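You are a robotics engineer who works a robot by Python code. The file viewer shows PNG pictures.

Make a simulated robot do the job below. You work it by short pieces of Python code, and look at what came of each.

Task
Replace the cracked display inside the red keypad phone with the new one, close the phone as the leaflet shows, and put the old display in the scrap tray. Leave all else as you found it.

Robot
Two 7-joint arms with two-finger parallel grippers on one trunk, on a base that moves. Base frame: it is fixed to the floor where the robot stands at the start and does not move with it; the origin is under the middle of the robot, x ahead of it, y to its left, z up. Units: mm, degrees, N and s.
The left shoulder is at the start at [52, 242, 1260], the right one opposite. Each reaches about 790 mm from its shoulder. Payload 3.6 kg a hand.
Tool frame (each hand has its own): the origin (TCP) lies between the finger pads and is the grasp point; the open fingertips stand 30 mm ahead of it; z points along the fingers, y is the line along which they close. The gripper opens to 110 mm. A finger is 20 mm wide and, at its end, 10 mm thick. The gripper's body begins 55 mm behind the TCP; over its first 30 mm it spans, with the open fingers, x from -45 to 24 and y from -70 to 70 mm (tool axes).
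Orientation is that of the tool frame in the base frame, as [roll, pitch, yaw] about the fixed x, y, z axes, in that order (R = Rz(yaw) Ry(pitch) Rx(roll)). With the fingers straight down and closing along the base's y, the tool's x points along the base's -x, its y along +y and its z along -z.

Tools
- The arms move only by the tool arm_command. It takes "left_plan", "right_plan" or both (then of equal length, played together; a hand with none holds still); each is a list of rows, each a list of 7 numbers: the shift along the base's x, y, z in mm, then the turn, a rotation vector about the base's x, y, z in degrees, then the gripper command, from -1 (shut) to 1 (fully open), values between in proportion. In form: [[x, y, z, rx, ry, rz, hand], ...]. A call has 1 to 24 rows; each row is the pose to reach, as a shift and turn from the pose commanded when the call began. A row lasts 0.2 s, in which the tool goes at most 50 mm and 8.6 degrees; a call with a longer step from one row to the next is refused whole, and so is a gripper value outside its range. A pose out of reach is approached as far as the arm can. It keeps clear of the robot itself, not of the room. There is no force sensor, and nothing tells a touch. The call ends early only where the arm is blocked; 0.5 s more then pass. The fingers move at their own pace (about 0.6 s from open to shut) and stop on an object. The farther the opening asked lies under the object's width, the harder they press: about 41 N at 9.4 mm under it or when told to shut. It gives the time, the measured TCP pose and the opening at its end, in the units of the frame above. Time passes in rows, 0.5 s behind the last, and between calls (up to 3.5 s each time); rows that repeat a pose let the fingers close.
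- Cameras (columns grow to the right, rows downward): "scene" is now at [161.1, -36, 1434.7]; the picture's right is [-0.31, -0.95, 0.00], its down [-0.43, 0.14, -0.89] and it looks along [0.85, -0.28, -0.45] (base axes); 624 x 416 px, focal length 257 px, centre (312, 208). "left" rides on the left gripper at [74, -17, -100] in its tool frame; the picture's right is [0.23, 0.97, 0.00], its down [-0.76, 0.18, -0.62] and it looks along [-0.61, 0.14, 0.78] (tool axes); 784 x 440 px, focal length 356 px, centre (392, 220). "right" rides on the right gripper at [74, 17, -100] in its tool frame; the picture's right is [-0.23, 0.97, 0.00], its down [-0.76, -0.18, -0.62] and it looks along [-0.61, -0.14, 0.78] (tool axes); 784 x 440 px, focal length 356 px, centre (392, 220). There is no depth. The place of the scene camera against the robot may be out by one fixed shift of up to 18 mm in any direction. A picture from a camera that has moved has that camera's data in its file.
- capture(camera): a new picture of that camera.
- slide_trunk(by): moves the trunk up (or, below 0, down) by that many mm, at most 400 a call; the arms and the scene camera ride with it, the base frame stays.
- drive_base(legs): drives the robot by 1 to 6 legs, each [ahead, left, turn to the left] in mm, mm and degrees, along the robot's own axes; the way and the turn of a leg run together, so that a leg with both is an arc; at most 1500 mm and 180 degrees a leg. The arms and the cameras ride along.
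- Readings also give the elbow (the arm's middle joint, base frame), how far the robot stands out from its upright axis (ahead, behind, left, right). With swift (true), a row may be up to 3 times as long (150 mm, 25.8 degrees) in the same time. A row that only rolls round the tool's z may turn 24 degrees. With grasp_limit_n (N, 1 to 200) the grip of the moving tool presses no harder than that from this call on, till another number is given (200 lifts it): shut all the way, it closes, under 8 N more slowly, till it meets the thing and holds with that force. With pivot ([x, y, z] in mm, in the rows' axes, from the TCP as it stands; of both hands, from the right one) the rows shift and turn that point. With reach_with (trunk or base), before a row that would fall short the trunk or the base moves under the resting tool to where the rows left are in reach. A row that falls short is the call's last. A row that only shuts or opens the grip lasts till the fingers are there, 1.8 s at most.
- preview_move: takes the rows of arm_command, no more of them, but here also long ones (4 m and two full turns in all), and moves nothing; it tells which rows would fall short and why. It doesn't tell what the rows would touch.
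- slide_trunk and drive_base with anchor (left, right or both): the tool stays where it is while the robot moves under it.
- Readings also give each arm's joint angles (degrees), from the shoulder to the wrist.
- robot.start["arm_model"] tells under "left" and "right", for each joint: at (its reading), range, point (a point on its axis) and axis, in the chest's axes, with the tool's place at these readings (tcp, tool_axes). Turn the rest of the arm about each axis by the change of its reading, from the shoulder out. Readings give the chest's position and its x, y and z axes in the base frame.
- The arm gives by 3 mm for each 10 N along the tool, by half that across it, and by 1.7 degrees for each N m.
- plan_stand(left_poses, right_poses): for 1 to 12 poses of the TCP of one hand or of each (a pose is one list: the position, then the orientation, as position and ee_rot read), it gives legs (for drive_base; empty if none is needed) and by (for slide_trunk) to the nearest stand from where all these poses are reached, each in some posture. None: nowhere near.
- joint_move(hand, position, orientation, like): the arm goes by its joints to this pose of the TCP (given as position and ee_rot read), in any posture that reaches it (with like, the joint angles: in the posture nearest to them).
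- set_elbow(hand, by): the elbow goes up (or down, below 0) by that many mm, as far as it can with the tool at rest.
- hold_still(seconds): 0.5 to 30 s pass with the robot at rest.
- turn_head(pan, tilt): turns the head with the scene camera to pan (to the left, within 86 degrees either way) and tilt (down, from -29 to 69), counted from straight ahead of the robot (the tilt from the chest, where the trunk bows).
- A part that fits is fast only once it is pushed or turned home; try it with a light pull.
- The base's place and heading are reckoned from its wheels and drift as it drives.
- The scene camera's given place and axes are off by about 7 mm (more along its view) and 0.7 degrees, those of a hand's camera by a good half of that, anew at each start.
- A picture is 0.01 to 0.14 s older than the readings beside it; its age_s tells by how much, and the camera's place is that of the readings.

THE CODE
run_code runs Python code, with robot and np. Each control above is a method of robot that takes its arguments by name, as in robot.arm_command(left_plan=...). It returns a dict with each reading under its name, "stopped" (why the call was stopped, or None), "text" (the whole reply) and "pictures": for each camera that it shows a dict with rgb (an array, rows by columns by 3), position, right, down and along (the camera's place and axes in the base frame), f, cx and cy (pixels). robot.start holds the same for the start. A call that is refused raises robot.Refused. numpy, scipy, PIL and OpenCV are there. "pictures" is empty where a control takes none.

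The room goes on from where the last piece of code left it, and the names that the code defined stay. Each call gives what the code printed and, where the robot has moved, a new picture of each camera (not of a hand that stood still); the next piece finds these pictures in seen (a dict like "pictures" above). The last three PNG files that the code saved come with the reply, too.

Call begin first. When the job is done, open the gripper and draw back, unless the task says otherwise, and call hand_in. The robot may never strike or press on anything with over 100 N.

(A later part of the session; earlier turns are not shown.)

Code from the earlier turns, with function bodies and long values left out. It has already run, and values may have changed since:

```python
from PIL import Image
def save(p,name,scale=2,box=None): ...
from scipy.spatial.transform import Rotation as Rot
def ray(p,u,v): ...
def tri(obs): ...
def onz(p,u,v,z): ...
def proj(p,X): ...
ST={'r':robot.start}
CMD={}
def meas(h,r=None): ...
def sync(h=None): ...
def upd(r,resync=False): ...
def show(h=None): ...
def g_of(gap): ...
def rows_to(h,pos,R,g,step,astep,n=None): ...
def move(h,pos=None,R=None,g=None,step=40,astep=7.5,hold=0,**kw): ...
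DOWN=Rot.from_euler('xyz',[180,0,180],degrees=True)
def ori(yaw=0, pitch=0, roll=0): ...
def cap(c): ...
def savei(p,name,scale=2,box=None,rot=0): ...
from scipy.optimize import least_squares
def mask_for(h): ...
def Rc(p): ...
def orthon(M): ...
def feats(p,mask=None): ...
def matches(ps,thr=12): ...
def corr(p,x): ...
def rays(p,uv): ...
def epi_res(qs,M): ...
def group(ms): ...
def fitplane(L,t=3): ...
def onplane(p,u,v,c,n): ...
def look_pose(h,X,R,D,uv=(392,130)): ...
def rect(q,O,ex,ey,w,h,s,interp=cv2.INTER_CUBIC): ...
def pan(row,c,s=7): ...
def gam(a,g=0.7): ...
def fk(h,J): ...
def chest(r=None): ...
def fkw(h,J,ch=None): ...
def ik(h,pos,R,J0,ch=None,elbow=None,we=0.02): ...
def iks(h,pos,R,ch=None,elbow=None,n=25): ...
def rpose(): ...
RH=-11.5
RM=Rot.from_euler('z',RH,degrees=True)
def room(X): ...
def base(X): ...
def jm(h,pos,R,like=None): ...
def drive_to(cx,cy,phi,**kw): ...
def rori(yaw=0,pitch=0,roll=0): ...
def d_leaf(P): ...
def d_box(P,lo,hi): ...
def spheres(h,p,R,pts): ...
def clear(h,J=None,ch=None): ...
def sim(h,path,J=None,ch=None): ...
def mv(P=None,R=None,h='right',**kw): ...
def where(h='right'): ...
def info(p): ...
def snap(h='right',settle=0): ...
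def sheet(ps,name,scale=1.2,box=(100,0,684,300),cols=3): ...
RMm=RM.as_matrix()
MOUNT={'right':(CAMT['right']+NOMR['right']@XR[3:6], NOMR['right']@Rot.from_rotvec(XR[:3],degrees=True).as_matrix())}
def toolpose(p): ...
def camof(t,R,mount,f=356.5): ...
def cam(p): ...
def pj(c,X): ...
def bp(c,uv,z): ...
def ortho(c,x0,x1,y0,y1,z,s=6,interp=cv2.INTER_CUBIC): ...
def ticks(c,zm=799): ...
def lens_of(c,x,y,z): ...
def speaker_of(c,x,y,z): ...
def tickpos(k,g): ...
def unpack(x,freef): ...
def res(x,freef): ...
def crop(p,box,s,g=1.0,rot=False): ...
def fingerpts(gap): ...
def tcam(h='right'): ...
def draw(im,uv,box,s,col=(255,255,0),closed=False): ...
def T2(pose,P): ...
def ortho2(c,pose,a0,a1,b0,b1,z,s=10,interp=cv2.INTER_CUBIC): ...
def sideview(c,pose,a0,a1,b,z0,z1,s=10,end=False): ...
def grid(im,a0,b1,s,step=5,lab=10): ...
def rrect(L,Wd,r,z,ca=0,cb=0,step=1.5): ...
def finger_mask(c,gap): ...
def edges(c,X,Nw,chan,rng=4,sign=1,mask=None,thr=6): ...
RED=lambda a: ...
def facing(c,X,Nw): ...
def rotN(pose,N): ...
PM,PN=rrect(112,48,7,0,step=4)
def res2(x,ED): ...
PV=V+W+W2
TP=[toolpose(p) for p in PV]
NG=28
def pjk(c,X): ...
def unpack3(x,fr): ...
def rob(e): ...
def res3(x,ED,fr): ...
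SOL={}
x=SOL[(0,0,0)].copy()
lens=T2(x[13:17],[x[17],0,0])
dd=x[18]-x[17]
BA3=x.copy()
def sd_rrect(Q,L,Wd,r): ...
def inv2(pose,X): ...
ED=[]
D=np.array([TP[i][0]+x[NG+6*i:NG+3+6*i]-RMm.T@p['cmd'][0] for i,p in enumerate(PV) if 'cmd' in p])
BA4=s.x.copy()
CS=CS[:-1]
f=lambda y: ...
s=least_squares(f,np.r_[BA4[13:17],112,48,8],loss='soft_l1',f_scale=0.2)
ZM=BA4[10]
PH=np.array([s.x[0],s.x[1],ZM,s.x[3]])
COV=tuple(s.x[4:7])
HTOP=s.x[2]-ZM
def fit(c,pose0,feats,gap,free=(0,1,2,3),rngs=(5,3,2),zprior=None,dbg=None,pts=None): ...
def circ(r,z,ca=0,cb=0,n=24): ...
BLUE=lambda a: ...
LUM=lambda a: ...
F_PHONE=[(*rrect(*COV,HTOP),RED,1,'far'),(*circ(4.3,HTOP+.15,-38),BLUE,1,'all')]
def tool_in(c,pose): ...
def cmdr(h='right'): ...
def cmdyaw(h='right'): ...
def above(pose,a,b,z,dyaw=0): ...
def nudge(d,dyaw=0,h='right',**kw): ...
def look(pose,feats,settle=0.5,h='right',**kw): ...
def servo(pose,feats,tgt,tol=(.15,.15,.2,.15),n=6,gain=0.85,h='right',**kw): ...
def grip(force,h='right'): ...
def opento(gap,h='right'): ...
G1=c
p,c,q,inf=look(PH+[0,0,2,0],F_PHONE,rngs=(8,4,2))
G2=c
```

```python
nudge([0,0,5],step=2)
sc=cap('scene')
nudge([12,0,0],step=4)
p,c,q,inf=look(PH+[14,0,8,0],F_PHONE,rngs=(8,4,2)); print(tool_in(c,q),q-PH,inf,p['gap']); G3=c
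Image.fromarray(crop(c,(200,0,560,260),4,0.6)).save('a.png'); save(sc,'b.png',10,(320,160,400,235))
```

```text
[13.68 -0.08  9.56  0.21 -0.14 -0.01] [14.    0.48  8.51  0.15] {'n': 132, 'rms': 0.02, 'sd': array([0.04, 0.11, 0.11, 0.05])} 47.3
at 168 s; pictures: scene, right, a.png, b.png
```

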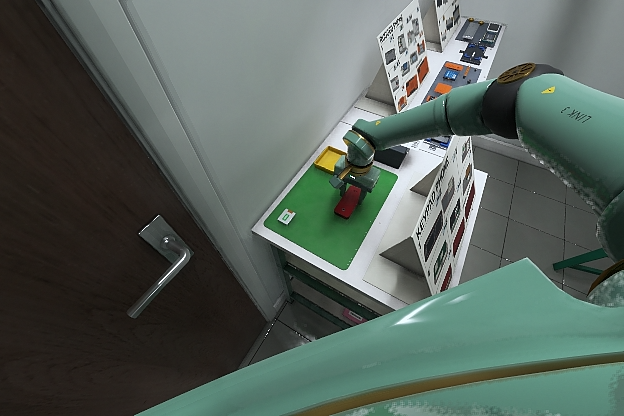

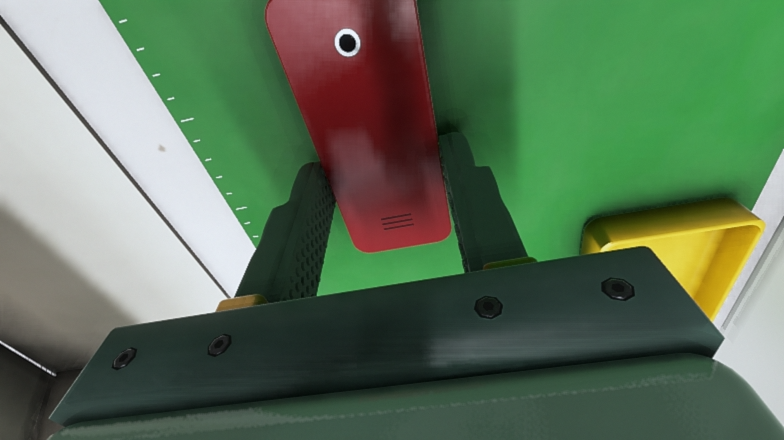

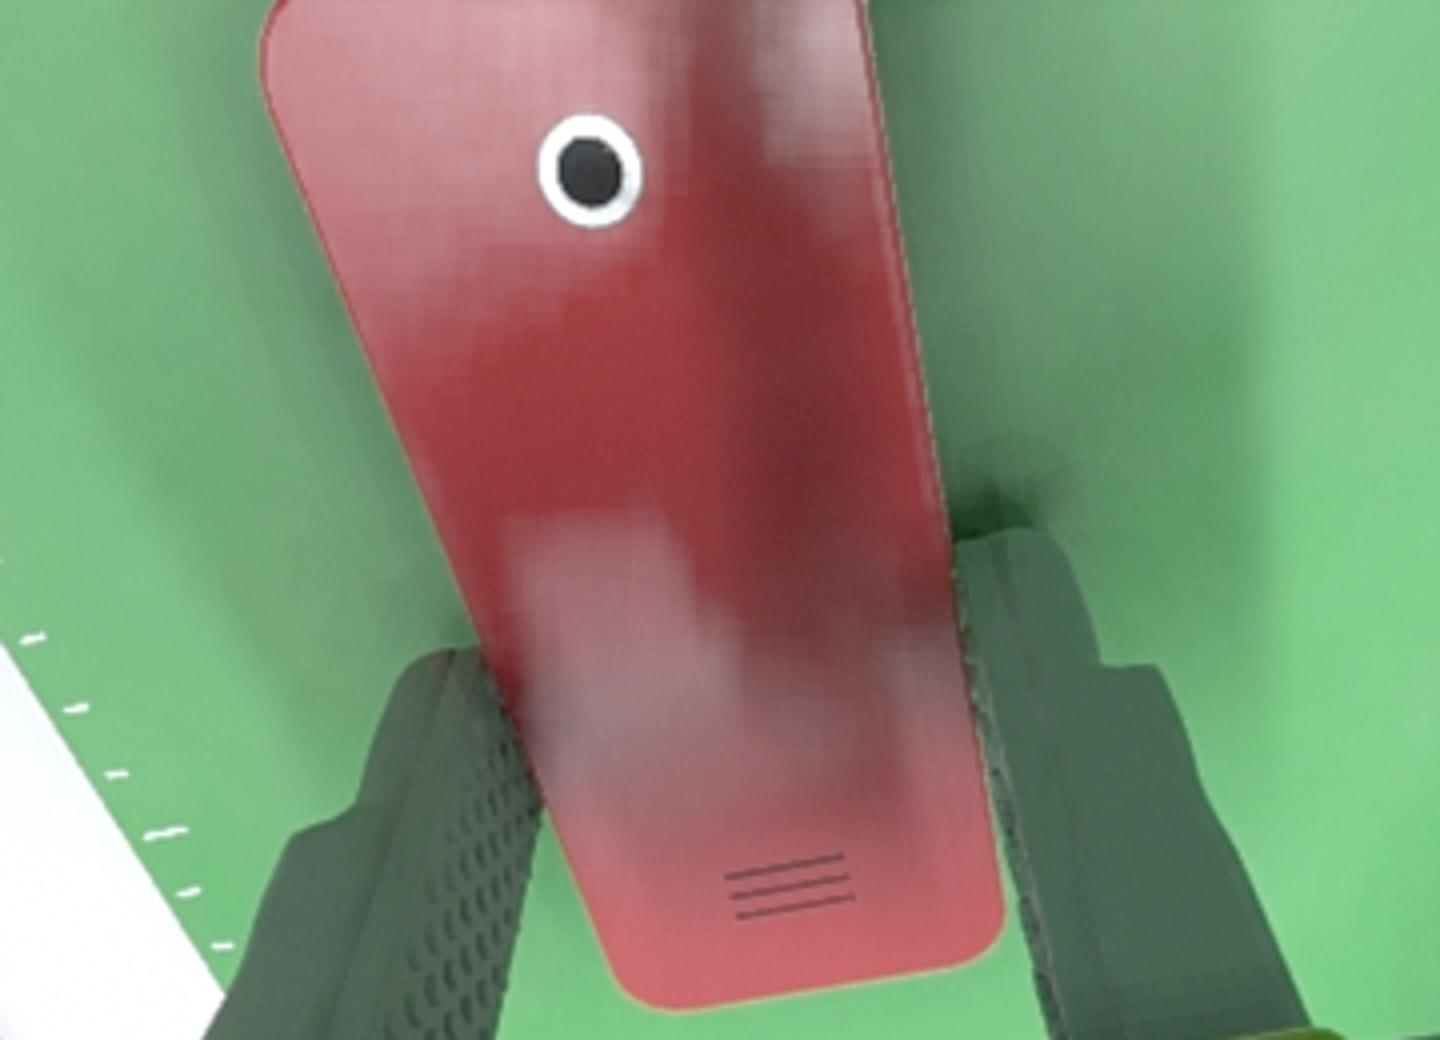

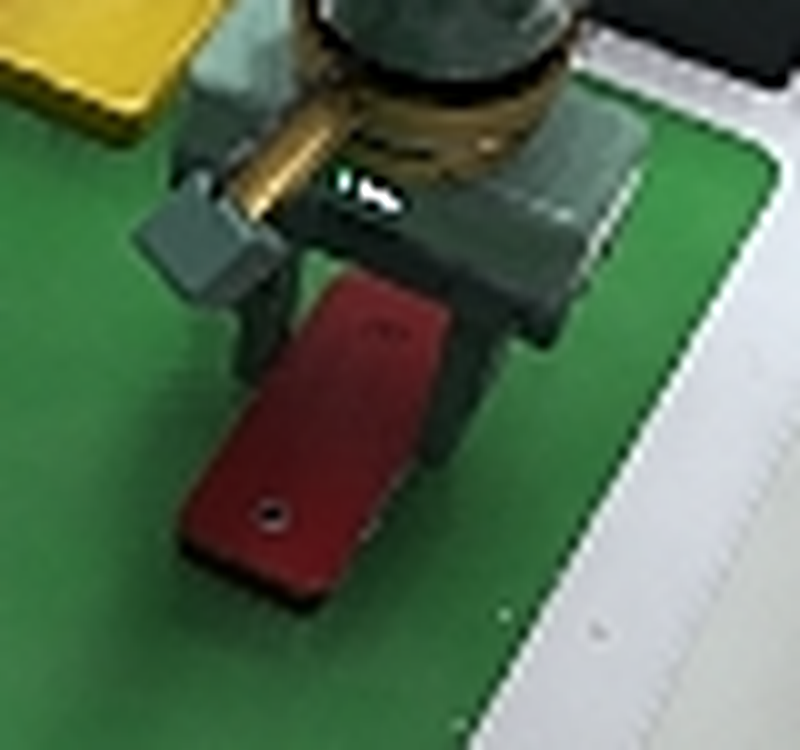

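```python
nudge([-13.5,-0.4,0],step=5)
nudge([0,0,-6],step=2); nudge([0,0,-2.8],step=1)
p,c,q,inf=look(PH,F_PHONE); print(tool_in(c,q),q-PH)
opento(60)
nudge([0,0,30],step=10)
p,c,q,inf=look(PH,F_PHONE); print(tool_in(c,q),q-PH,inf); PH[[0,1,3]]=q[[0,1,3]]
# how does the arm answer small steps?
mv(*above(PH,0,0,25))
log=[]
for d in [(0,0,0),(0,0,0),(0.2,0,0),(0.2,0,0),(0.2,0,0),(-0.2,0,0),(-0.2,0,0),(1,0,0),(-1,0,0),(0,0.2,0),(0,0.2,0),(0,-0.2,0),(0,1,0),(0,-1,0),(0,0,-0.2),(0,0,-0.2),(0,0,0.2),(0,0,-1),(0,0,-1),(0,0,1)]:
    nudge(d); p,c,q,inf=look(PH,F_PHONE); cur=tool_in(c,q); tip=T2(PH,cur[:3]); print(d,'true-cmd',(tip+[0,0,30]-cmdr()),cur[3:],ST['r']['right_joint angles'],ST['r']['chest position'])
```

```text
[13.74 -0.07  9.52  0.2  -0.13  0.02] [-1.   -0.18  0.49  0.15]
gap 59.4
[13.05  0.15 39.08  0.22 -0.11 -0.05] [-0.32  0.08  0.16  0.2 ] {'n': 182, 'rms': 0.06, 'sd': array([0.03, 0.09, 0.12, 0.04])}
(0, 0, 0) true-cmd [ 0.66  0.61 -0.97] [ 0.22 -0.15  0.05] [79.3, 35.6, -121.6, 74.0, -106.4, 57.4, -102.4] [739.0, 350.4, 1316.6]
(0, 0, 0) true-cmd [ 0.62  0.45 -1.03] [ 0.22 -0.15  0.06] [79.3, 35.6, -121.6, 74.0, -106.4, 57.4, -102.4] [739.0, 350.4, 1316.6]
(0.2, 0, 0) true-cmd [-0.13 -0.4  -0.74] [ 0.21 -0.18  0.01] [79.4, 35.7, -121.6, 74.0, -106.4, 57.4, -102.5] [739.0, 350.4, 1316.6]
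(0.2, 0, 0) true-cmd [-0.3  -0.31 -0.73] [ 0.22 -0.18  0.01] [79.3, 35.7, -121.6, 74.0, -106.4, 57.4, -102.5] [739.0, 350.4, 1316.6]
(0.2, 0, 0) true-cmd [ 0.57  0.07 -1.17] [ 0.22 -0.16  0.01] [79.3, 35.5, -121.5, 73.8, -106.3, 57.4, -102.5] [739.1, 350.4, 1316.6]
(-0.2, 0, 0) true-cmd [-0.04 -0.71 -0.49] [ 0.21 -0.14  0.  ] [79.4, 35.7, -121.5, 73.9, -106.3, 57.5, -102.6] [739.0, 350.4, 1316.6]
(-0.2, 0, 0) true-cmd [ 0.23 -0.57 -0.5 ] [ 0.22 -0.14  0.01] [79.4, 35.7, -121.5, 73.9, -106.3, 57.5, -102.6] [739.0, 350.4, 1316.6]
(1, 0, 0) true-cmd [-0.56 -0.61 -0.83] [ 0.23 -0.14  0.01] [79.3, 35.6, -121.5, 73.8, -106.3, 57.4, -102.7] [739.0, 350.4, 1316.6]
(-1, 0, 0) true-cmd [ 0.42 -0.72 -0.84] [ 0.23 -0.14  0.  ] [79.3, 35.6, -121.5, 73.8, -106.3, 57.4, -102.7] [739.0, 350.4, 1316.6]
(0, 0.2, 0) true-cmd [ 0.02 -0.19 -0.15] [ 0.21 -0.13 -0.  ] [79.4, 35.8, -121.6, 74.2, -106.4, 57.5, -102.4] [739.0, 350.4, 1316.6]
(0, 0.2, 0) true-cmd [ 0.07 -0.39 -0.23] [ 0.22 -0.13  0.  ] [79.4, 35.8, -121.6, 74.2, -106.4, 57.5, -102.4] [739.0, 350.4, 1316.6]
(0, -0.2, 0) true-cmd [ 0.06 -0.19 -0.23] [ 0.22 -0.13  0.  ] [79.4, 35.8, -121.6, 74.2, -106.4, 57.5, -102.4] [739.0, 350.4, 1316.6]
(0, 1, 0) true-cmd [-0.32 -0.32 -0.54] [ 0.23 -0.17 -0.02] [79.4, 35.8, -121.6, 74.3, -106.6, 57.4, -102.2] [739.0, 350.4, 1316.6]
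(0, -1, 0) true-cmd [-0.29  0.59 -0.55] [ 0.22 -0.16 -0.02] [79.4, 35.8, -121.6, 74.3, -106.6, 57.4, -102.2] [739.0, 350.4, 1316.6]
(0, 0, -0.2) true-cmd [ 0.41 -0.42 -0.76] [ 0.24 -0.11  0.01] [79.3, 35.6, -121.5, 73.9, -106.3, 57.4, -102.5] [739.0, 350.4, 1316.6]
(0, 0, -0.2) true-cmd [ 0.35 -0.5  -0.52] [ 0.22 -0.11  0.01] [79.3, 35.7, -121.5, 73.9, -106.3, 57.4, -102.5] [739.0, 350.4, 1316.6]
(0, 0, 0.2) true-cmd [-0.03  0.23 -1.08] [ 0.21 -0.15  0.01] [79.3, 35.7, -121.6, 74.1, -106.5, 57.4, -102.3] [739.0, 350.4, 1316.6]
(0, 0, -1) true-cmd [ 0.14  0.11 -0.47] [ 0.22 -0.15  0.01] [79.2, 35.6, -121.5, 73.9, -106.4, 57.3, -102.4] [739.0, 350.4, 1316.6]
(0, 0, -1) true-cmd [-0.19  0.91 -0.85] [ 0.23 -0.14 -0.  ] [79.0, 35.6, -121.5, 73.9, -106.5, 57.2, -102.2] [739.0, 350.4, 1316.6]
(0, 0, 1) true-cmd [ 0.13  0.7  -0.75] [ 0.21 -0.1  -0.05] [79.2, 35.6, -121.5, 74.0, -106.5, 57.3, -102.3] [739.0, 350.4, 1316.6]
at 193 s; pictures: scene, right
```

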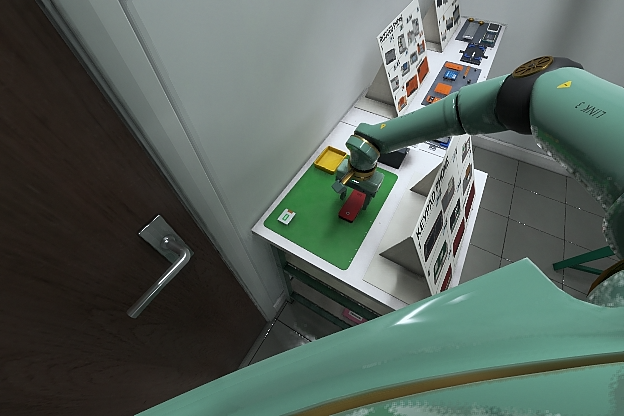

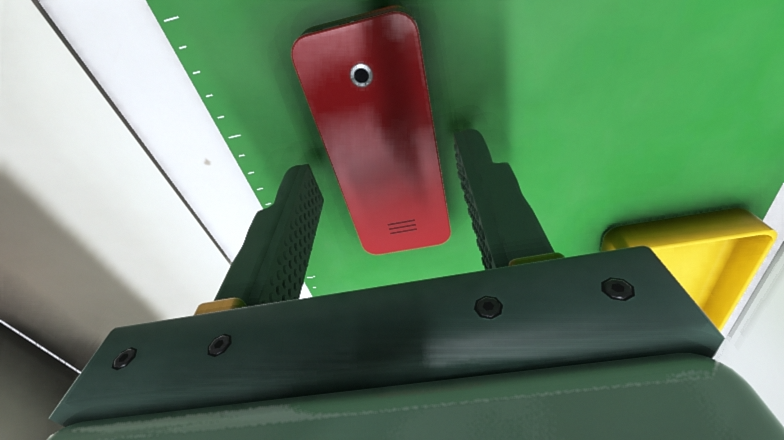

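```python
mv([840,20,900],rori(-91))
def chest_of(cx,cy,phi,zc):
    pit=np.interp(zc,[1150,1262,1317,1508],[10,5.1,3.25,0.3]); xo=np.interp(zc,[1150,1262,1317,1508],[62,34,22,5])
    Rz=Rot.from_euler('z',phi,degrees=True); return np.array([cx,cy,zc])+Rz.apply([xo,0,0]),(Rz*Rot.from_euler('y',pit,degrees=True)).as_matrix()
def env(P):
    return np.min([d_leaf(P),1048-P[:,0],d_box(P,[985,355,995],[1060,500,1045]),d_box(P,[1030,215,0],[1060,325,2000]),d_box(P,[500,-360,0],[1050,205,803])+15,d_box(P,[730,-360,790],[890,-200,890])],0)
def selfd(P,c,C):
    Q=(P-c)@C; r=np.interp(Q[:,2],[-600,-400,-330,-200,0,60],[130,100,140,180,180,100]); return np.hypot(Q[:,0],Q[:,1])-r
def best_elbow(h,Wr,c,C,lo,hi):
    sg=1 if h=='left' else -1; S=c+C@[19,242*sg,0]; v=Wr-S; L=np.linalg.norm(v); u=v/L
    if L>590 or L<300: return -abs(L-445)+145-10,None,L
    a=(313**2-290**2+L*L)/(2*L); rr=np.sqrt(313**2-a*a); up=np.array([0,0,1.])-u[2]*u; up/=np.linalg.norm(up); out=np.cross(up,u)*sg
    th=np.radians(np.linspace(lo,hi,7)); E=S+a*u+rr*(np.cos(th)[:,None]*up+np.sin(th)[:,None]*out)
    t=np.linspace(0,1,5)[None,:,None]; U=(S+(E[:,None]-S)*t)[:,2:]; F=E[:,None]+(Wr-E[:,None])*t
    sc=np.min([(env(U.reshape(-1,3)).reshape(7,-1)-70).min(1),(env(F.reshape(-1,3)).reshape(7,-1)-50).min(1),(selfd(F.reshape(-1,3),c,C).reshape(7,-1)-50).min(1)+25,(selfd(U.reshape(-1,3),c,C).reshape(7,-1)-60).min(1)+35],0)
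    i=sc.argmax(); return min(sc[i],(590-L)*2+5),E[i],L
def score(v,verbose=False):
    cx,cy,phi,zc,px,py,psi=v; c,C=chest_of(cx,cy,phi,zc); a=np.array([np.cos(np.radians(psi)),np.sin(np.radians(psi)),0]); P=np.array([px,py,803.5]); sc=[]
    Rz=Rot.from_euler('z',phi,degrees=True); Bp=Rz.apply([[130,-255,0],[190,-150,0],[205,0,0],[190,150,0],[130,255,0],[-130,-255,0],[0,-240,0]])+[cx,cy,100]
    sc.append(min(d_box(Bp,[530,-300,0],[1050,185,700]).min(),(1035-Bp[:,0]).min())+10)
    for X in (P+13*a+[0,0,228],P-28*a+[0,0,222],np.array([830,-70,1030.]),np.array([900,-50,1030.])):
        r_=best_elbow('right',X,c,C,25,55); sc.append(r_[0])
        if verbose: print('R',r_)
    for back in (0,50):
        r_=best_elbow('left',P+(43+168+back)*a+[0,0,150+back*.6],c,C,70,170); sc.append(r_[0])
        if verbose: print('L',r_)
    if verbose: print(np.round(sc))
    return min(sc)
from scipy.optimize import differential_evolution
s=differential_evolution(lambda v:-score(v),[(500,760),(400,600),(-90,-20),(1180,1400),(810,900),(-20,100),(60,135)],maxiter=40,popsize=10,seed=1,polish=False)
print(s.x,-s.fun); score(s.x,True)
print(score([640,505,-40,1317,840,40,90],True))
```

```text
[ 563.65  519.75  -27.12 1216.06  860.97   98.53   92.33] 58.4554353032656
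R (np.float64(108.5196148045654), array([ 735.27,   70.86, 1289.91]), np.float64(426.9940952945422))
R (np.float64(98.8209816726849), array([ 721.98,   53.56, 1278.83]), np.float64(448.09548897489964))
R (np.float64(58.4554353032656), array([ 664.81,    5.94, 1255.93]), np.float64(504.7843530594284))
R (np.float64(90.8496543859253), array([ 710.02,   34.48, 1232.16]), np.float64(539.4649776326441))
L (np.float64(58.68514006888523), array([890.88, 596.44, 967.7 ]), np.float64(489.45522091481394))
L (np.float64(59.768532343750124), array([904.9 , 643.25, 960.94]), np.float64(432.7224830478045))
[ 59. 109.  99.  58.  91.  59.  60.]
R (np.float64(92.25196483962276), array([ 716.16,   53.82, 1293.73]), np.float64(493.6784245077149))
R (np.float64(82.37943526249822), array([ 702.71,   44.95, 1278.81]), np.float64(518.2196770467316))
R (np.float64(62.83259179022534), array([ 678.03,   32.7 , 1254.63]), np.float64(558.9535043248213))
R (np.float64(6.557735723967426), array([ 718.56,   75.84, 1218.  ]), np.float64(589.2211321380163))
L (np.float64(27.00951347834939), array([ 950.99,  423.8 , 1158.24]), np.float64(549.663205764074))
L (np.float64(40.82651638236092), array([ 908.04,  579.74, 1025.6 ]), np.float64(492.4220334000544))
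[51. 92. 82. 63.  7. 27. 41.]
6.557735723967426
at 194 s; pictures: scene, right
```

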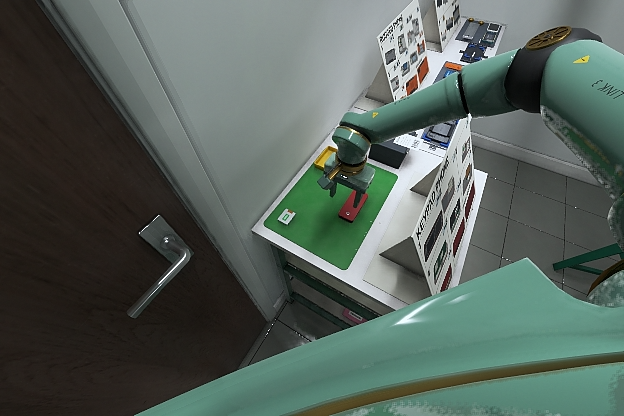

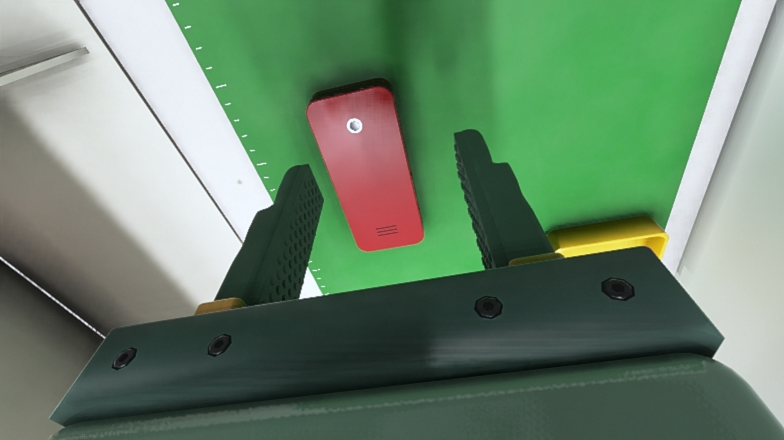

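```python
def path_ok(h,P,R,n=8,J=None):
    p0,R0=CMD[h]; J=np.array(ST['r'][h+'_joint angles']) if J is None else J; rv=(R*R0.inv()).as_rotvec(); worst={};em=0
    for t in np.linspace(0,1,n+1)[1:]:
        J,e,pts=ik(h,p0+(base(P)-p0)*t,Rot.from_rotvec(rv*t)*R0,J); em=max(em,e)
        for k,v in clear(h,J).items(): worst[k]=min(worst.get(k,999),v)
    return em,worst,J
def go(P,R=None,h='right',lim=15,**kw):
    R=CMD[h][1] if R is None else R
    em,w,J=path_ok(h,P,R)
    if em>2 or min(w.values())<lim: raise RuntimeError(f'path refused by my check: err {em:.1f} {w} {J.round(0)}')
    return mv(P,R,h=h,**kw)
go(*above(PH,0,0,25)); go(*above(PH,0,0,2.5),step=8)
grip(12)
p,c,q,inf=look(PH,F_PHONE); inh=tool_in(c,q); print(inh)
nudge([0,0,25],step=6)
go([850,30,862],rori(-150),step=20,astep=6); go([860,70,862],rori(-210),step=20,astep=6); go([860,85,862],rori(-270),step=20,astep=6); where()
go([860,85,ZM+30+inh[2]+3],step=6); nudge([0,0,-3.3],step=1)
opento(60); nudge([0,0,35],step=10)
PH=np.array([860,85,ZM,90.]); p,c,q,inf=look(PH,F_PHONE); print(q,inf); PH[[0,1,3]]=q[[0,1,3]]; where()
```

```text
gap 48.0
[ 0.09 -0.1   2.76  0.14 -0.25  0.14]
right [859.8  83.3 860.5] rpy [-0.2 -0.2 90.1] gap 48.0 J [64.4, 32.9, -97.5, 84.8, -135.6, 77.4, 86.7] {'leaf': 22, 'wall': 114, 'handle': 232, 'table': 108, 'box': 193}
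Traceback (most recent call last):
  File "code43", line 17, in <module>
    go([860,85,ZM+30+inh[2]+3],step=6); nudge([0,0,-3.3],step=1)
    ~~^^^^^^^^^^^^^^^^^^^^^^^^^^^^^^^^
  File "code43", line 10, in go
    if em>2 or min(w.values())<lim: raise RuntimeError(f'path refused by my check: err {em:.1f} {w} {J.round(0)}')
                                    ^^^^^^^^^^^^^^^^^^^^^^^^^^^^^^^^^^^^^^^^^^^^^^^^^^^^^^^^^^^^^^^^^^^^^^^^^^^^^^
RuntimeError: path refused by my check: err 0.0 {'leaf': 11, 'wall': 112, 'handle': 232, 'table': 87, 'box': 187} [  62.   31.  -98.   80. -136.   75.   86.]
at 206 s; pictures: scene, right
```

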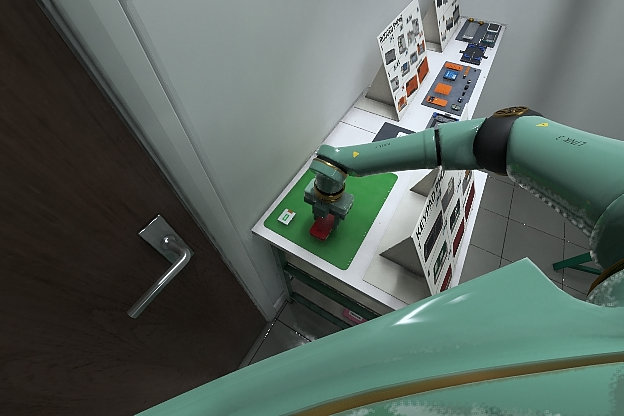

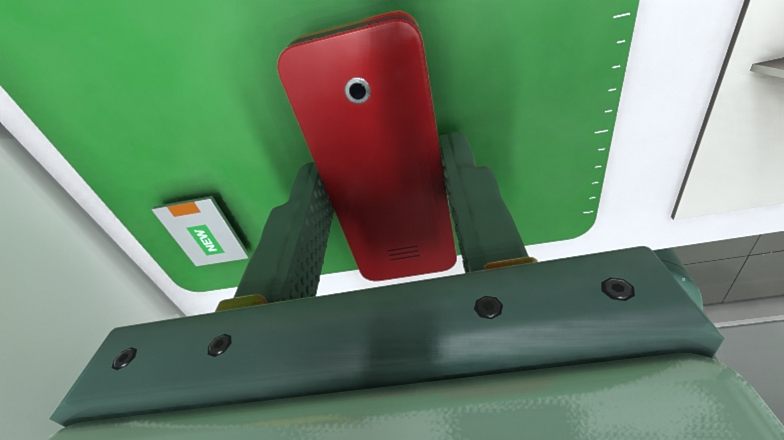

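```python
def elbow(by,h='right'):
    r=upd(robot.set_elbow(hand=h,by=float(by))); where(h); print('elbow',room(r[h+'_elbow']))
elbow(90)
go([860,85,ZM+30+inh[2]+3],step=6); nudge([0,0,-3.3],step=1)
opento(60); nudge([0,0,35],step=10)
PH=np.array([860,85,ZM,90.]); p,c,q,inf=look(PH,F_PHONE); print(q,inf); PH[[0,1,3]]=q[[0,1,3]]; where()
```

```text
right [859.   84.3 860.5] rpy [-0.3 -0.2 90.3] gap 48.0 J [88.0, 21.5, -137.6, 84.5, -103.0, 46.7, 103.0] {'leaf': 82, 'wall': 115, 'handle': 233, 'table': 108, 'box': 193}
elbow [ 676.9   30.4 1272. ]
gap 59.7
[859.27  85.41 803.57  89.73] {'n': 190, 'rms': 0.01, 'sd': array([0.02, 0.09, 0.11, 0.04])}
right [859.6  84.1 869.7] rpy [-0.1 -0.1 89.9] gap 59.7 J [83.1, 27.3, -125.6, 86.3, -113.9, 57.8, 99.6] {'leaf': 74, 'wall': 112, 'handle': 231, 'table': 118, 'box': 197}
at 213 s; pictures: scene, right
```

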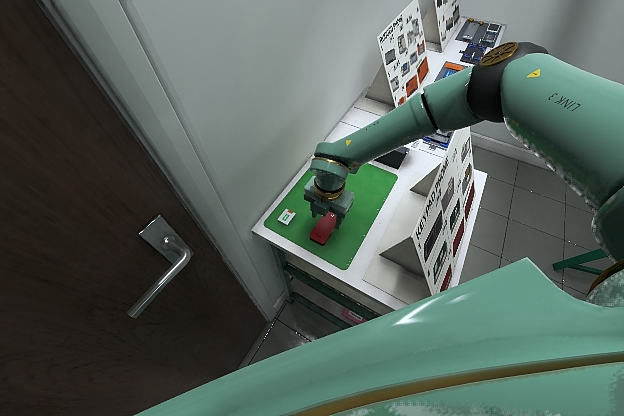

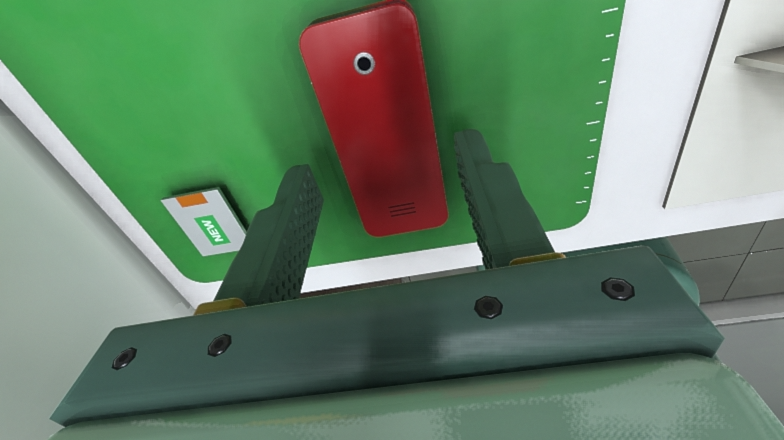

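```python
DV=[]
for P,o in [([935,100,865],(90,0)),([935,105,860],(45,0)),([935,105,865],(20,20)),([930,70,865],(75,25))]:
    try: go(P,rori(*o))
    except RuntimeError as e: print(e); continue
    DV.append(cam(snap(settle=0.5))); where()
DP=np.array([976,110,ZM,-91.25])
Image.fromarray(np.vstack([np.hstack([grid(ortho2(c,DP,-38,38,-28,28,3,12),-38,28,12) for c in DV[i:i+2]]) for i in (0,2) if len(DV)>i+1])).save('a.png')
```

```text
right [934.   98.5 864.3] rpy [-0.1 -0.2 89.9] gap 59.7 J [79.3, 14.6, -121.3, 67.1, -106.4, 61.7, 89.6] {'leaf': 93, 'wall': 37, 'handle': 204, 'table': 113, 'box': 209}
right [935.5 104.3 859.9] rpy [-0.  -0.1 45.1] gap 59.7 J [76.5, 15.1, -117.2, 67.0, -111.4, 64.3, 134.5] {'leaf': 80, 'wall': 32, 'handle': 185, 'table': 107, 'box': 245}
right [933.4 103.1 863.4] rpy [ -0.1 -19.9  20. ] gap 59.7 J [69.5, 28.6, -106.2, 79.5, -119.6, 46.9, 166.2] {'leaf': 41, 'wall': 68, 'handle': 193, 'table': 104, 'box': 226}
right [929.   69.7 863.9] rpy [ -0.1 -25.2  75. ] gap 59.7 J [68.4, 20.8, -101.8, 49.1, -85.1, 70.0, 62.8] {'leaf': 46, 'wall': 44, 'handle': 277, 'table': 101, 'box': 139}
at 221 s; pictures: scene, right, a.png
```

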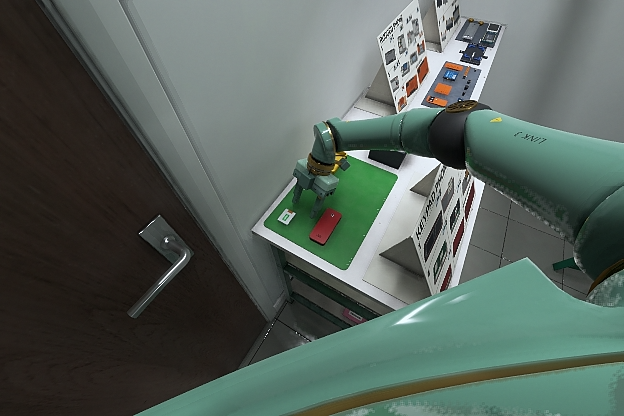

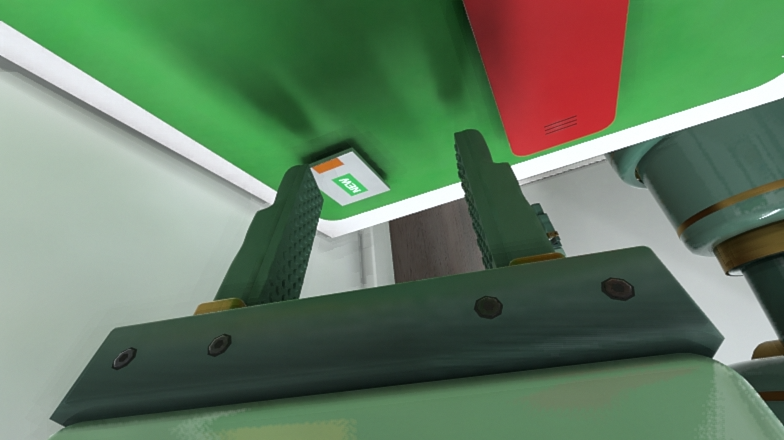

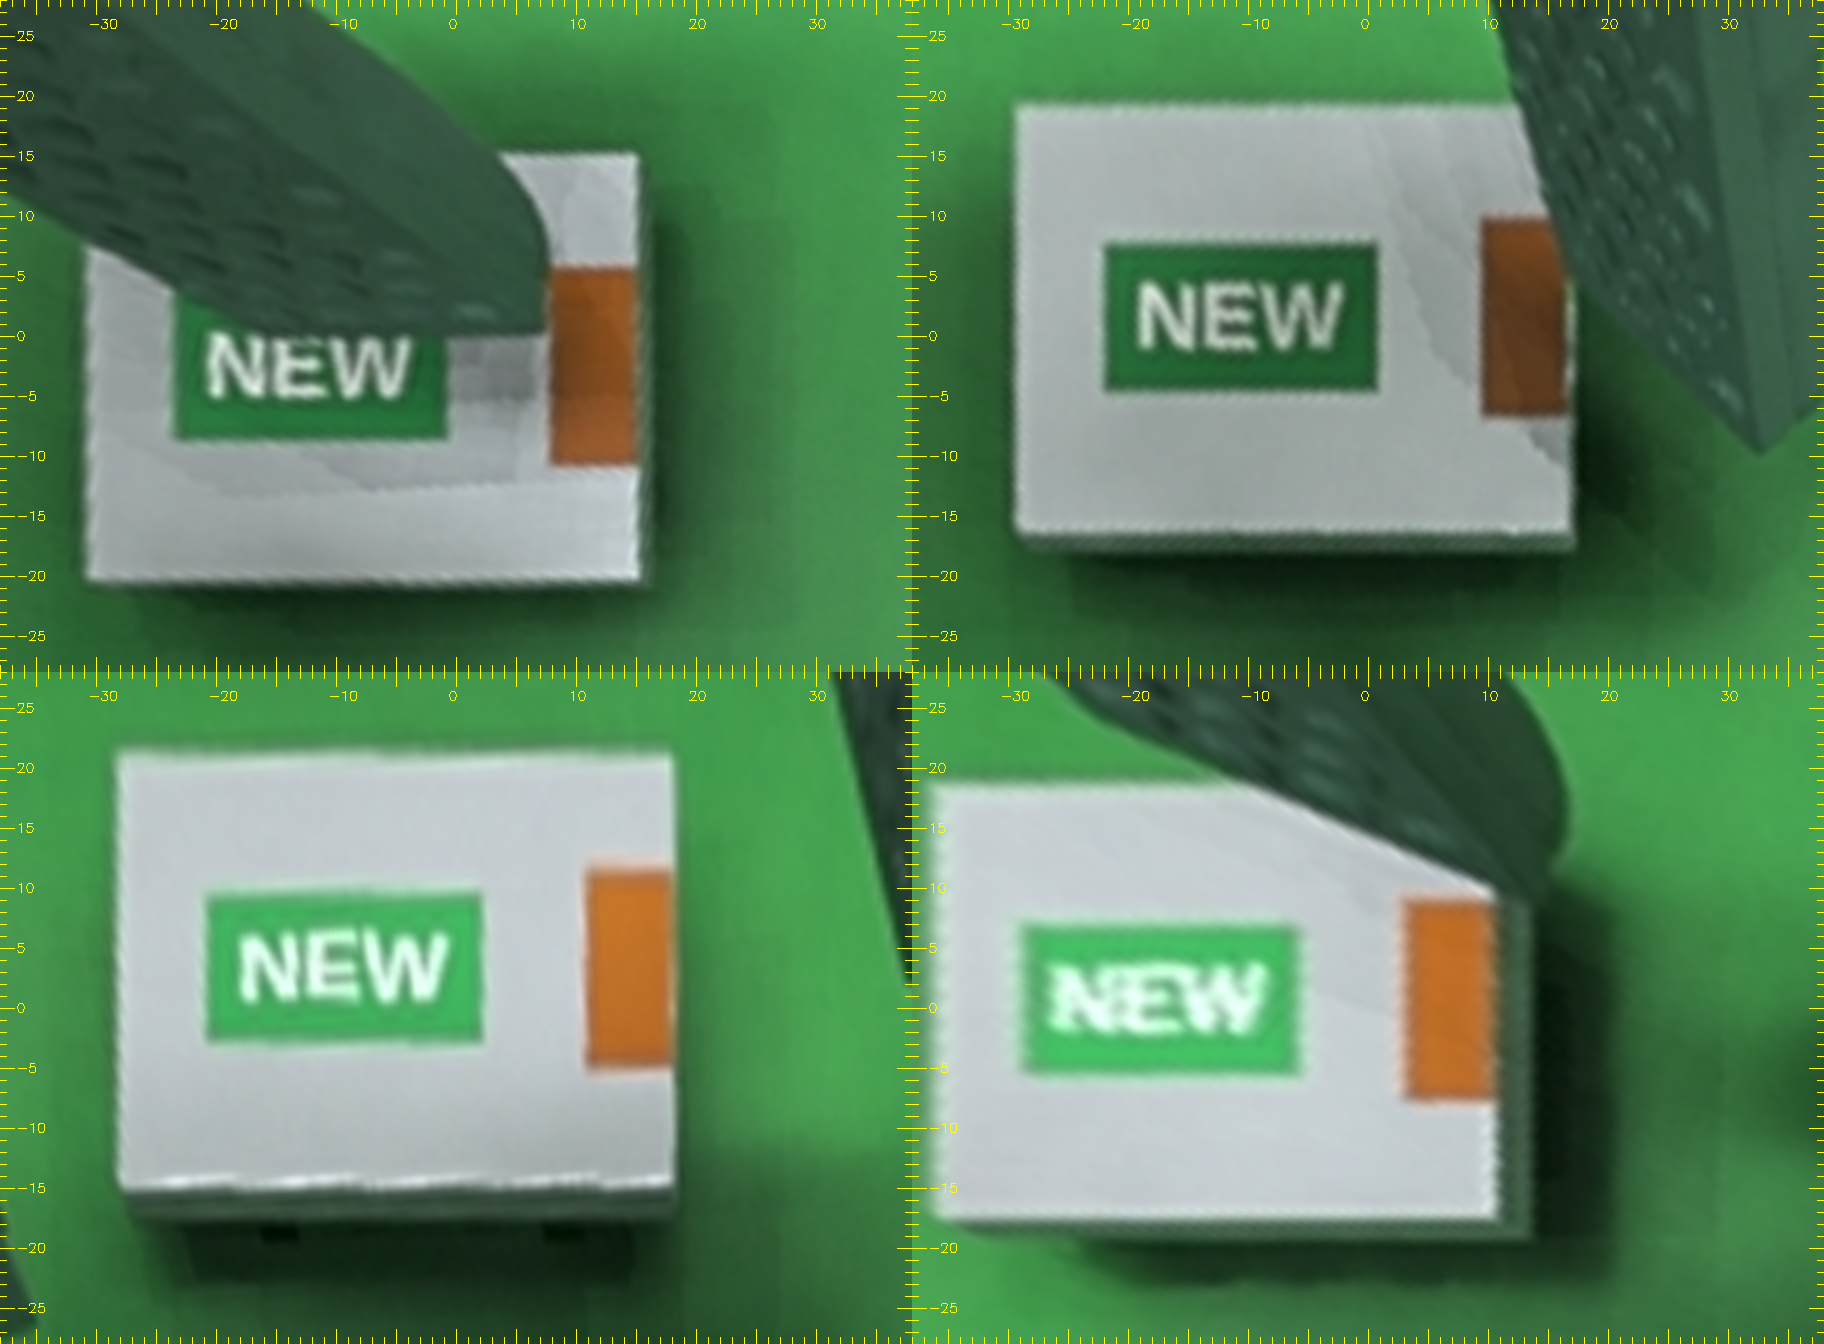

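```python
cor=[[(85,582),(640,582),(640,153),None],[(1015-912,532),(1572-912,532),None,(1015-912,103)],[(117,1188-672),(674,1188-672),(674,750-672),(117,750-672)],[(935-912,1220-672),(1496-912,1220-672),None,(935-912,780-672)]]
sg=[(-1,-1),(1,-1),(1,1),(-1,1)]
def f(y):
    e=[]
    for c,cc in zip(DV,cor):
        for k,u in enumerate(cc):
            if u is None: continue
            uv=pj(c,T2(DP,[-38+u[0]/12,28-u[1]/12,3])); e+=list(pj(c,T2(y[:4],[sg[k][0]*y[4]/2,sg[k][1]*y[5]/2,0]))-uv)
    return e
s=least_squares(f,[976,115,812,-91,45,35]); print(s.x,s.fun.std(),s.x[2]-ZM)
DP=np.array([s.x[0],s.x[1],ZM,s.x[3]])
Image.fromarray(np.vstack([grid(gam(sideview(DV[2],DP,-38,38,-s.x[5]/2,-4,14,22),.5),-38,14,22),grid(gam(sideview(DV[3],DP,-38,38,s.x[4]/2,-4,14,22,True),.5),-38,14,22)])).save('a.png')
```

```text
[971.33 113.53 813.64 -91.5   44.06  34.11] 0.8212522551055165 10.186002471542224
at 221 s; pictures: a.png
```

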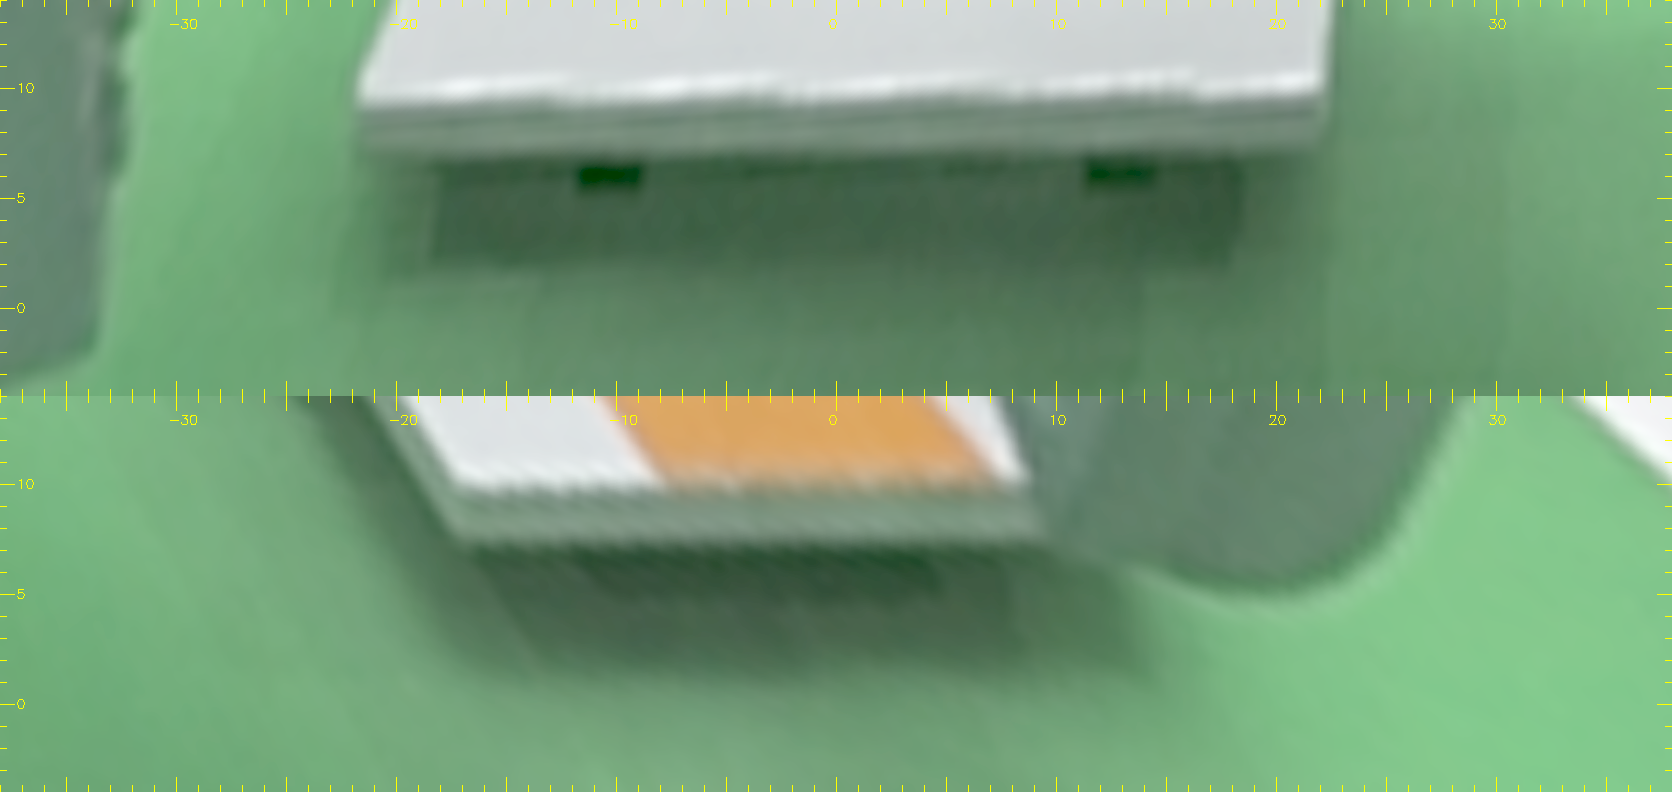

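```python
go([880,70,950],rori(85)); go([840,90,1190],rori(85)); where()
b,B=rpose()
d=B.inv().apply(base([330,640,0])-b); print(d)
r=upd(robot.drive_base(legs=[[float(d[0]),float(d[1]),0],[0,0,11.7]]),True); b,B=rpose(); print(room(b),r['robot x, y, heading'][2]-RH,r['stands out'])
r=upd(robot.slide_trunk(by=-85),True); print(r['chest position']); where(); where('left')
# the stand-to-be, and the holder's pose relative to the robot
STAND=(565,515,-28)
def virt(P): 
    b,B=rpose(); return b+B.apply(Rot.from_euler('z',-STAND[2],degrees=True).apply(np.array(P,float)-[STAND[0],STAND[1],0]))
FLIP=Rot.from_euler('z',180,degrees=True)
RL=rori(-90,50)*FLIP
for P in ([860,151,830],[860,230,900]):
    print(P)
    for J,e,pts in iks('left',virt(P),RL,elbow=virt([890,600,980]),n=12): print(J.round(0),round(e,1),room(pts[3])-room(b)+[565,515,0])
```

```text
right [ 841.5   90.2 1188.5] rpy [-0.3 -0.1 85. ] gap 59.7 J [120.8, 41.7, -113.6, 111.0, -100.7, 94.1, 90.1] {'leaf': 199, 'wall': 130, 'handle': 311, 'table': 436, 'box': 432}
[-324.01  -93.93    0.  ]
[327.9 640.9   0. ] -28.299999999999997 [481.0, 315.0, 472.0, 501.0]
[480.0, 540.7, 1237.0]
right [ 613.   278.1 1103.8] rpy [-0.3  0.1 96.8] gap 59.7 J [110.2, 46.0, -95.9, 115.3, -114.4, 108.7, 88.9] {'leaf': 124, 'wall': 360, 'handle': 328, 'table': 356, 'box': 502}
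left [538.9 987.2 515.3] rpy [ -0. -10. -28.] gap 109.6 J [-27.2, 27.1, -18.4, 54.2, 51.2, -8.4, -14.8] {'leaf': 628, 'wall': 448, 'handle': 555, 'table': 695, 'box': 1045}
[860, 151, 830]
[ 20. -16. -40.  74.  32. -57. 169.] 0.1 [762.7 568.1 954.4]
[  54.   -0.  -91.   73. -161.   37.   19.] 2.5 [ 920.8  566.2 1027.3]
[  42.   -2.  -75.   74.   36.  -44. -155.] 0.0 [881.2 580.7 989.2]
[860, 230, 900]
[  6. -16. -31. 105.  37. -84. 169.] 0.1 [702.1 603.1 939.7]
[  37.   12.  -67.  105.   41.  -65. -149.] 0.0 [896.3 656.2 973.3]
at 229 s; pictures: scene, right, left
```

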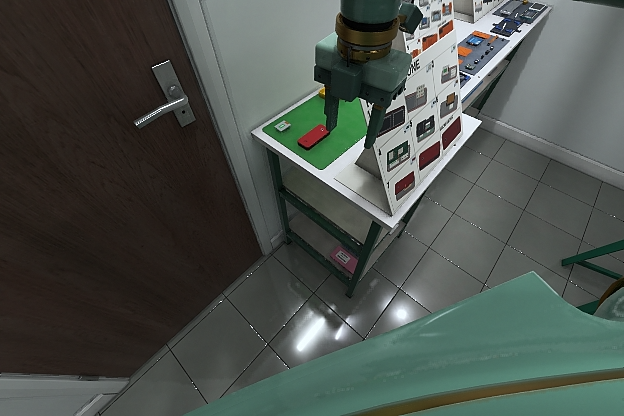

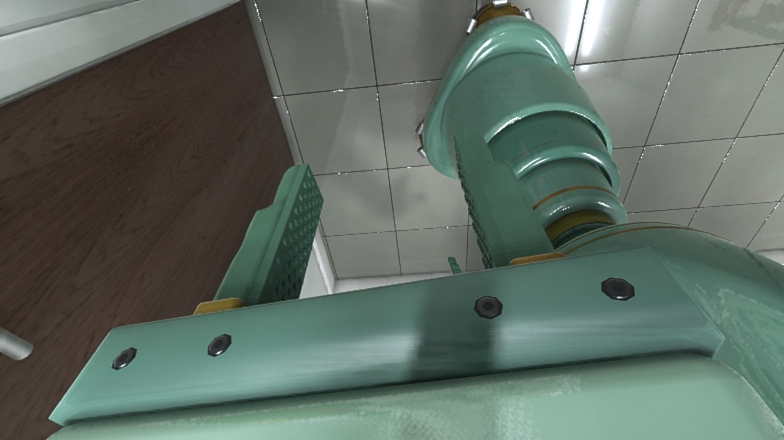

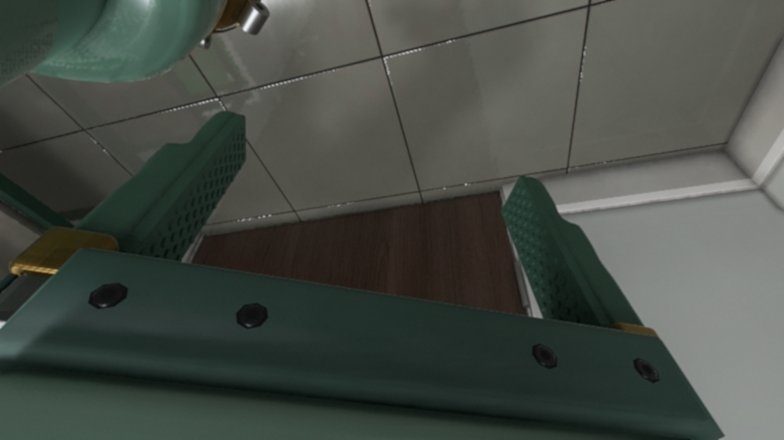

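```python
P=[920,380,820]
J,e,pts=ik('left',virt(P),RL,np.array([30,20,-50,105,41,-65,-149.])); print(J,e)
r=jm('left',virt(P),RL,J); show('left')
def vinfo():
    b,B=rpose(); r=ST['r']; print('tcp',room(r['left_position'])-room(b)+[565,515,0],'elbow',room(r['left_elbow'])-room(b)+[565,515,0],r['left_joint angles'],r['chest position'][2])
vinfo()
for P in ([860,260,900],[860,200,860],[860,151,830],[860,200,860],[860,151,830],[860,260,900]):
    move('left',virt(P),RL); vinfo()
print(ST['r']['text'][-500:])
```

```text
[  26.9    38.46  -65.08  110.05   44.38  -39.55 -169.  ] 0.00032839215211884725
left [769.6, 357.3, 820.1] [-179.9, -49.9, -101.7] gap 109.6 J [29.5, 39.6, -68.5, 110.7, 42.3, -38.5, -165.4] elb [850.5, 781.0, 1000.2]
tcp [919.9 377.6 820.1] elbow [ 914.7  808.9 1000.2] [29.5, 39.6, -68.5, 110.7, 42.3, -38.5, -165.4] 1236.7
tcp [857.3 256.4 900.8] elbow [922.3 676.6 982.2] [40.1, 18.2, -72.6, 111.4, 40.4, -64.1, -142.3] 1234.8
tcp [853.5 193.6 860.9] elbow [904.8 627.  979.3] [41.0, 7.6, -74.4, 93.2, 36.9, -54.9, -147.9] 1235.2
tcp [855.9 145.3 829.8] elbow [885.5 577.3 989.2] [43.8, -1.6, -76.8, 74.9, 35.9, -44.4, -152.9] 1235.2
tcp [855.3 196.9 858. ] elbow [906.1 627.8 982.3] [41.7, 8.0, -75.6, 92.8, 36.1, -53.5, -146.9] 1235.2
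tcp [855.6 148.1 829.2] elbow [887.7 576.6 991.5] [44.3, -1.2, -77.9, 75.2, 35.4, -43.9, -151.5] 1235.2
tcp [856.7 256.7 899.5] elbow [927.2 685.  989. ] [41.1, 18.8, -74.2, 111.6, 39.3, -63.0, -140.8] 1234.7
9.7, 0.0, -94.7]
right_finger_gap: 59.7
right_joint angles: [110.5, 46.0, -95.9, 115.5, -114.2, 108.8, 89.0]
right_elbow: [387.5, 35.3, 1291.4]
left joints allow a turn about the tool's z of: [140.0, -120.0]
trunk travel left (down, up): [-349.0, 415.0]
robot x, y, heading: [449.2, 562.7, -39.9]
stands out: [481.0, 315.0, 377.0, 511.0]
chest position: [482.9, 539.0, 1234.7]
chest axes: [[0.7652, -0.6347, -0.1082], [0.6385, 0.7697, 0.0002], [0.0832, -0.0693, 0.9941]]
head pan, tilt: [-20.1, 55.1]
at 238 s; pictures: scene, left
```

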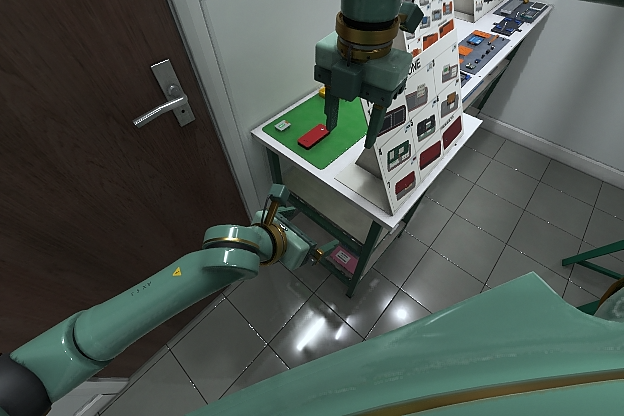

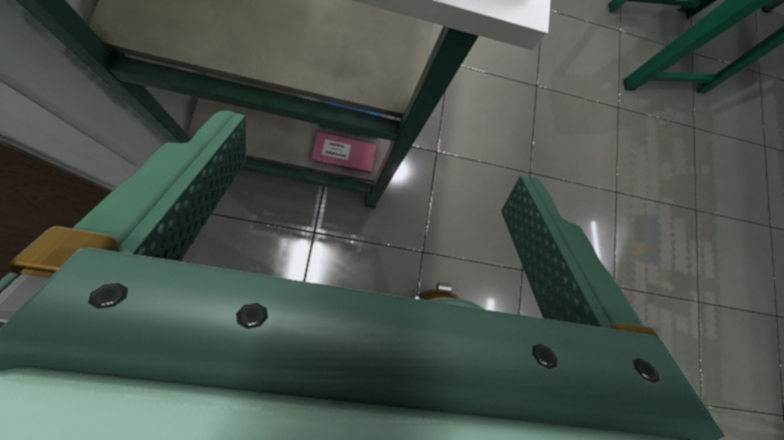

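```python
mv(cmdr()+[0,-30,45],rori(90))
r=drive_to(565,515,-28.3); where(); where('left')
r=upd(robot.turn_head(pan=-32,tilt=58))
```

```text
stand [563.2 524.7   0. ] -28.299999999999997 [497.0, 306.0, 377.0, 520.0]
right [ 844.5  126.4 1150.4] rpy [ 0.2 -0.1 90.1] gap 59.7 J [116.7, 48.0, -95.7, 110.0, -112.3, 115.7, 85.1] {'leaf': 172, 'wall': 127, 'handle': 255, 'table': 373, 'box': 411}
left [852.5 262.5 898.1] rpy [ 0.2 50.  90. ] gap 109.6 J [41.2, 18.8, -74.3, 111.5, 39.5, -62.9, -140.9] {'leaf': 142, 'wall': 52, 'handle': 59, 'table': 156, 'box': 487}
at 243 s; pictures: scene, right, left
```

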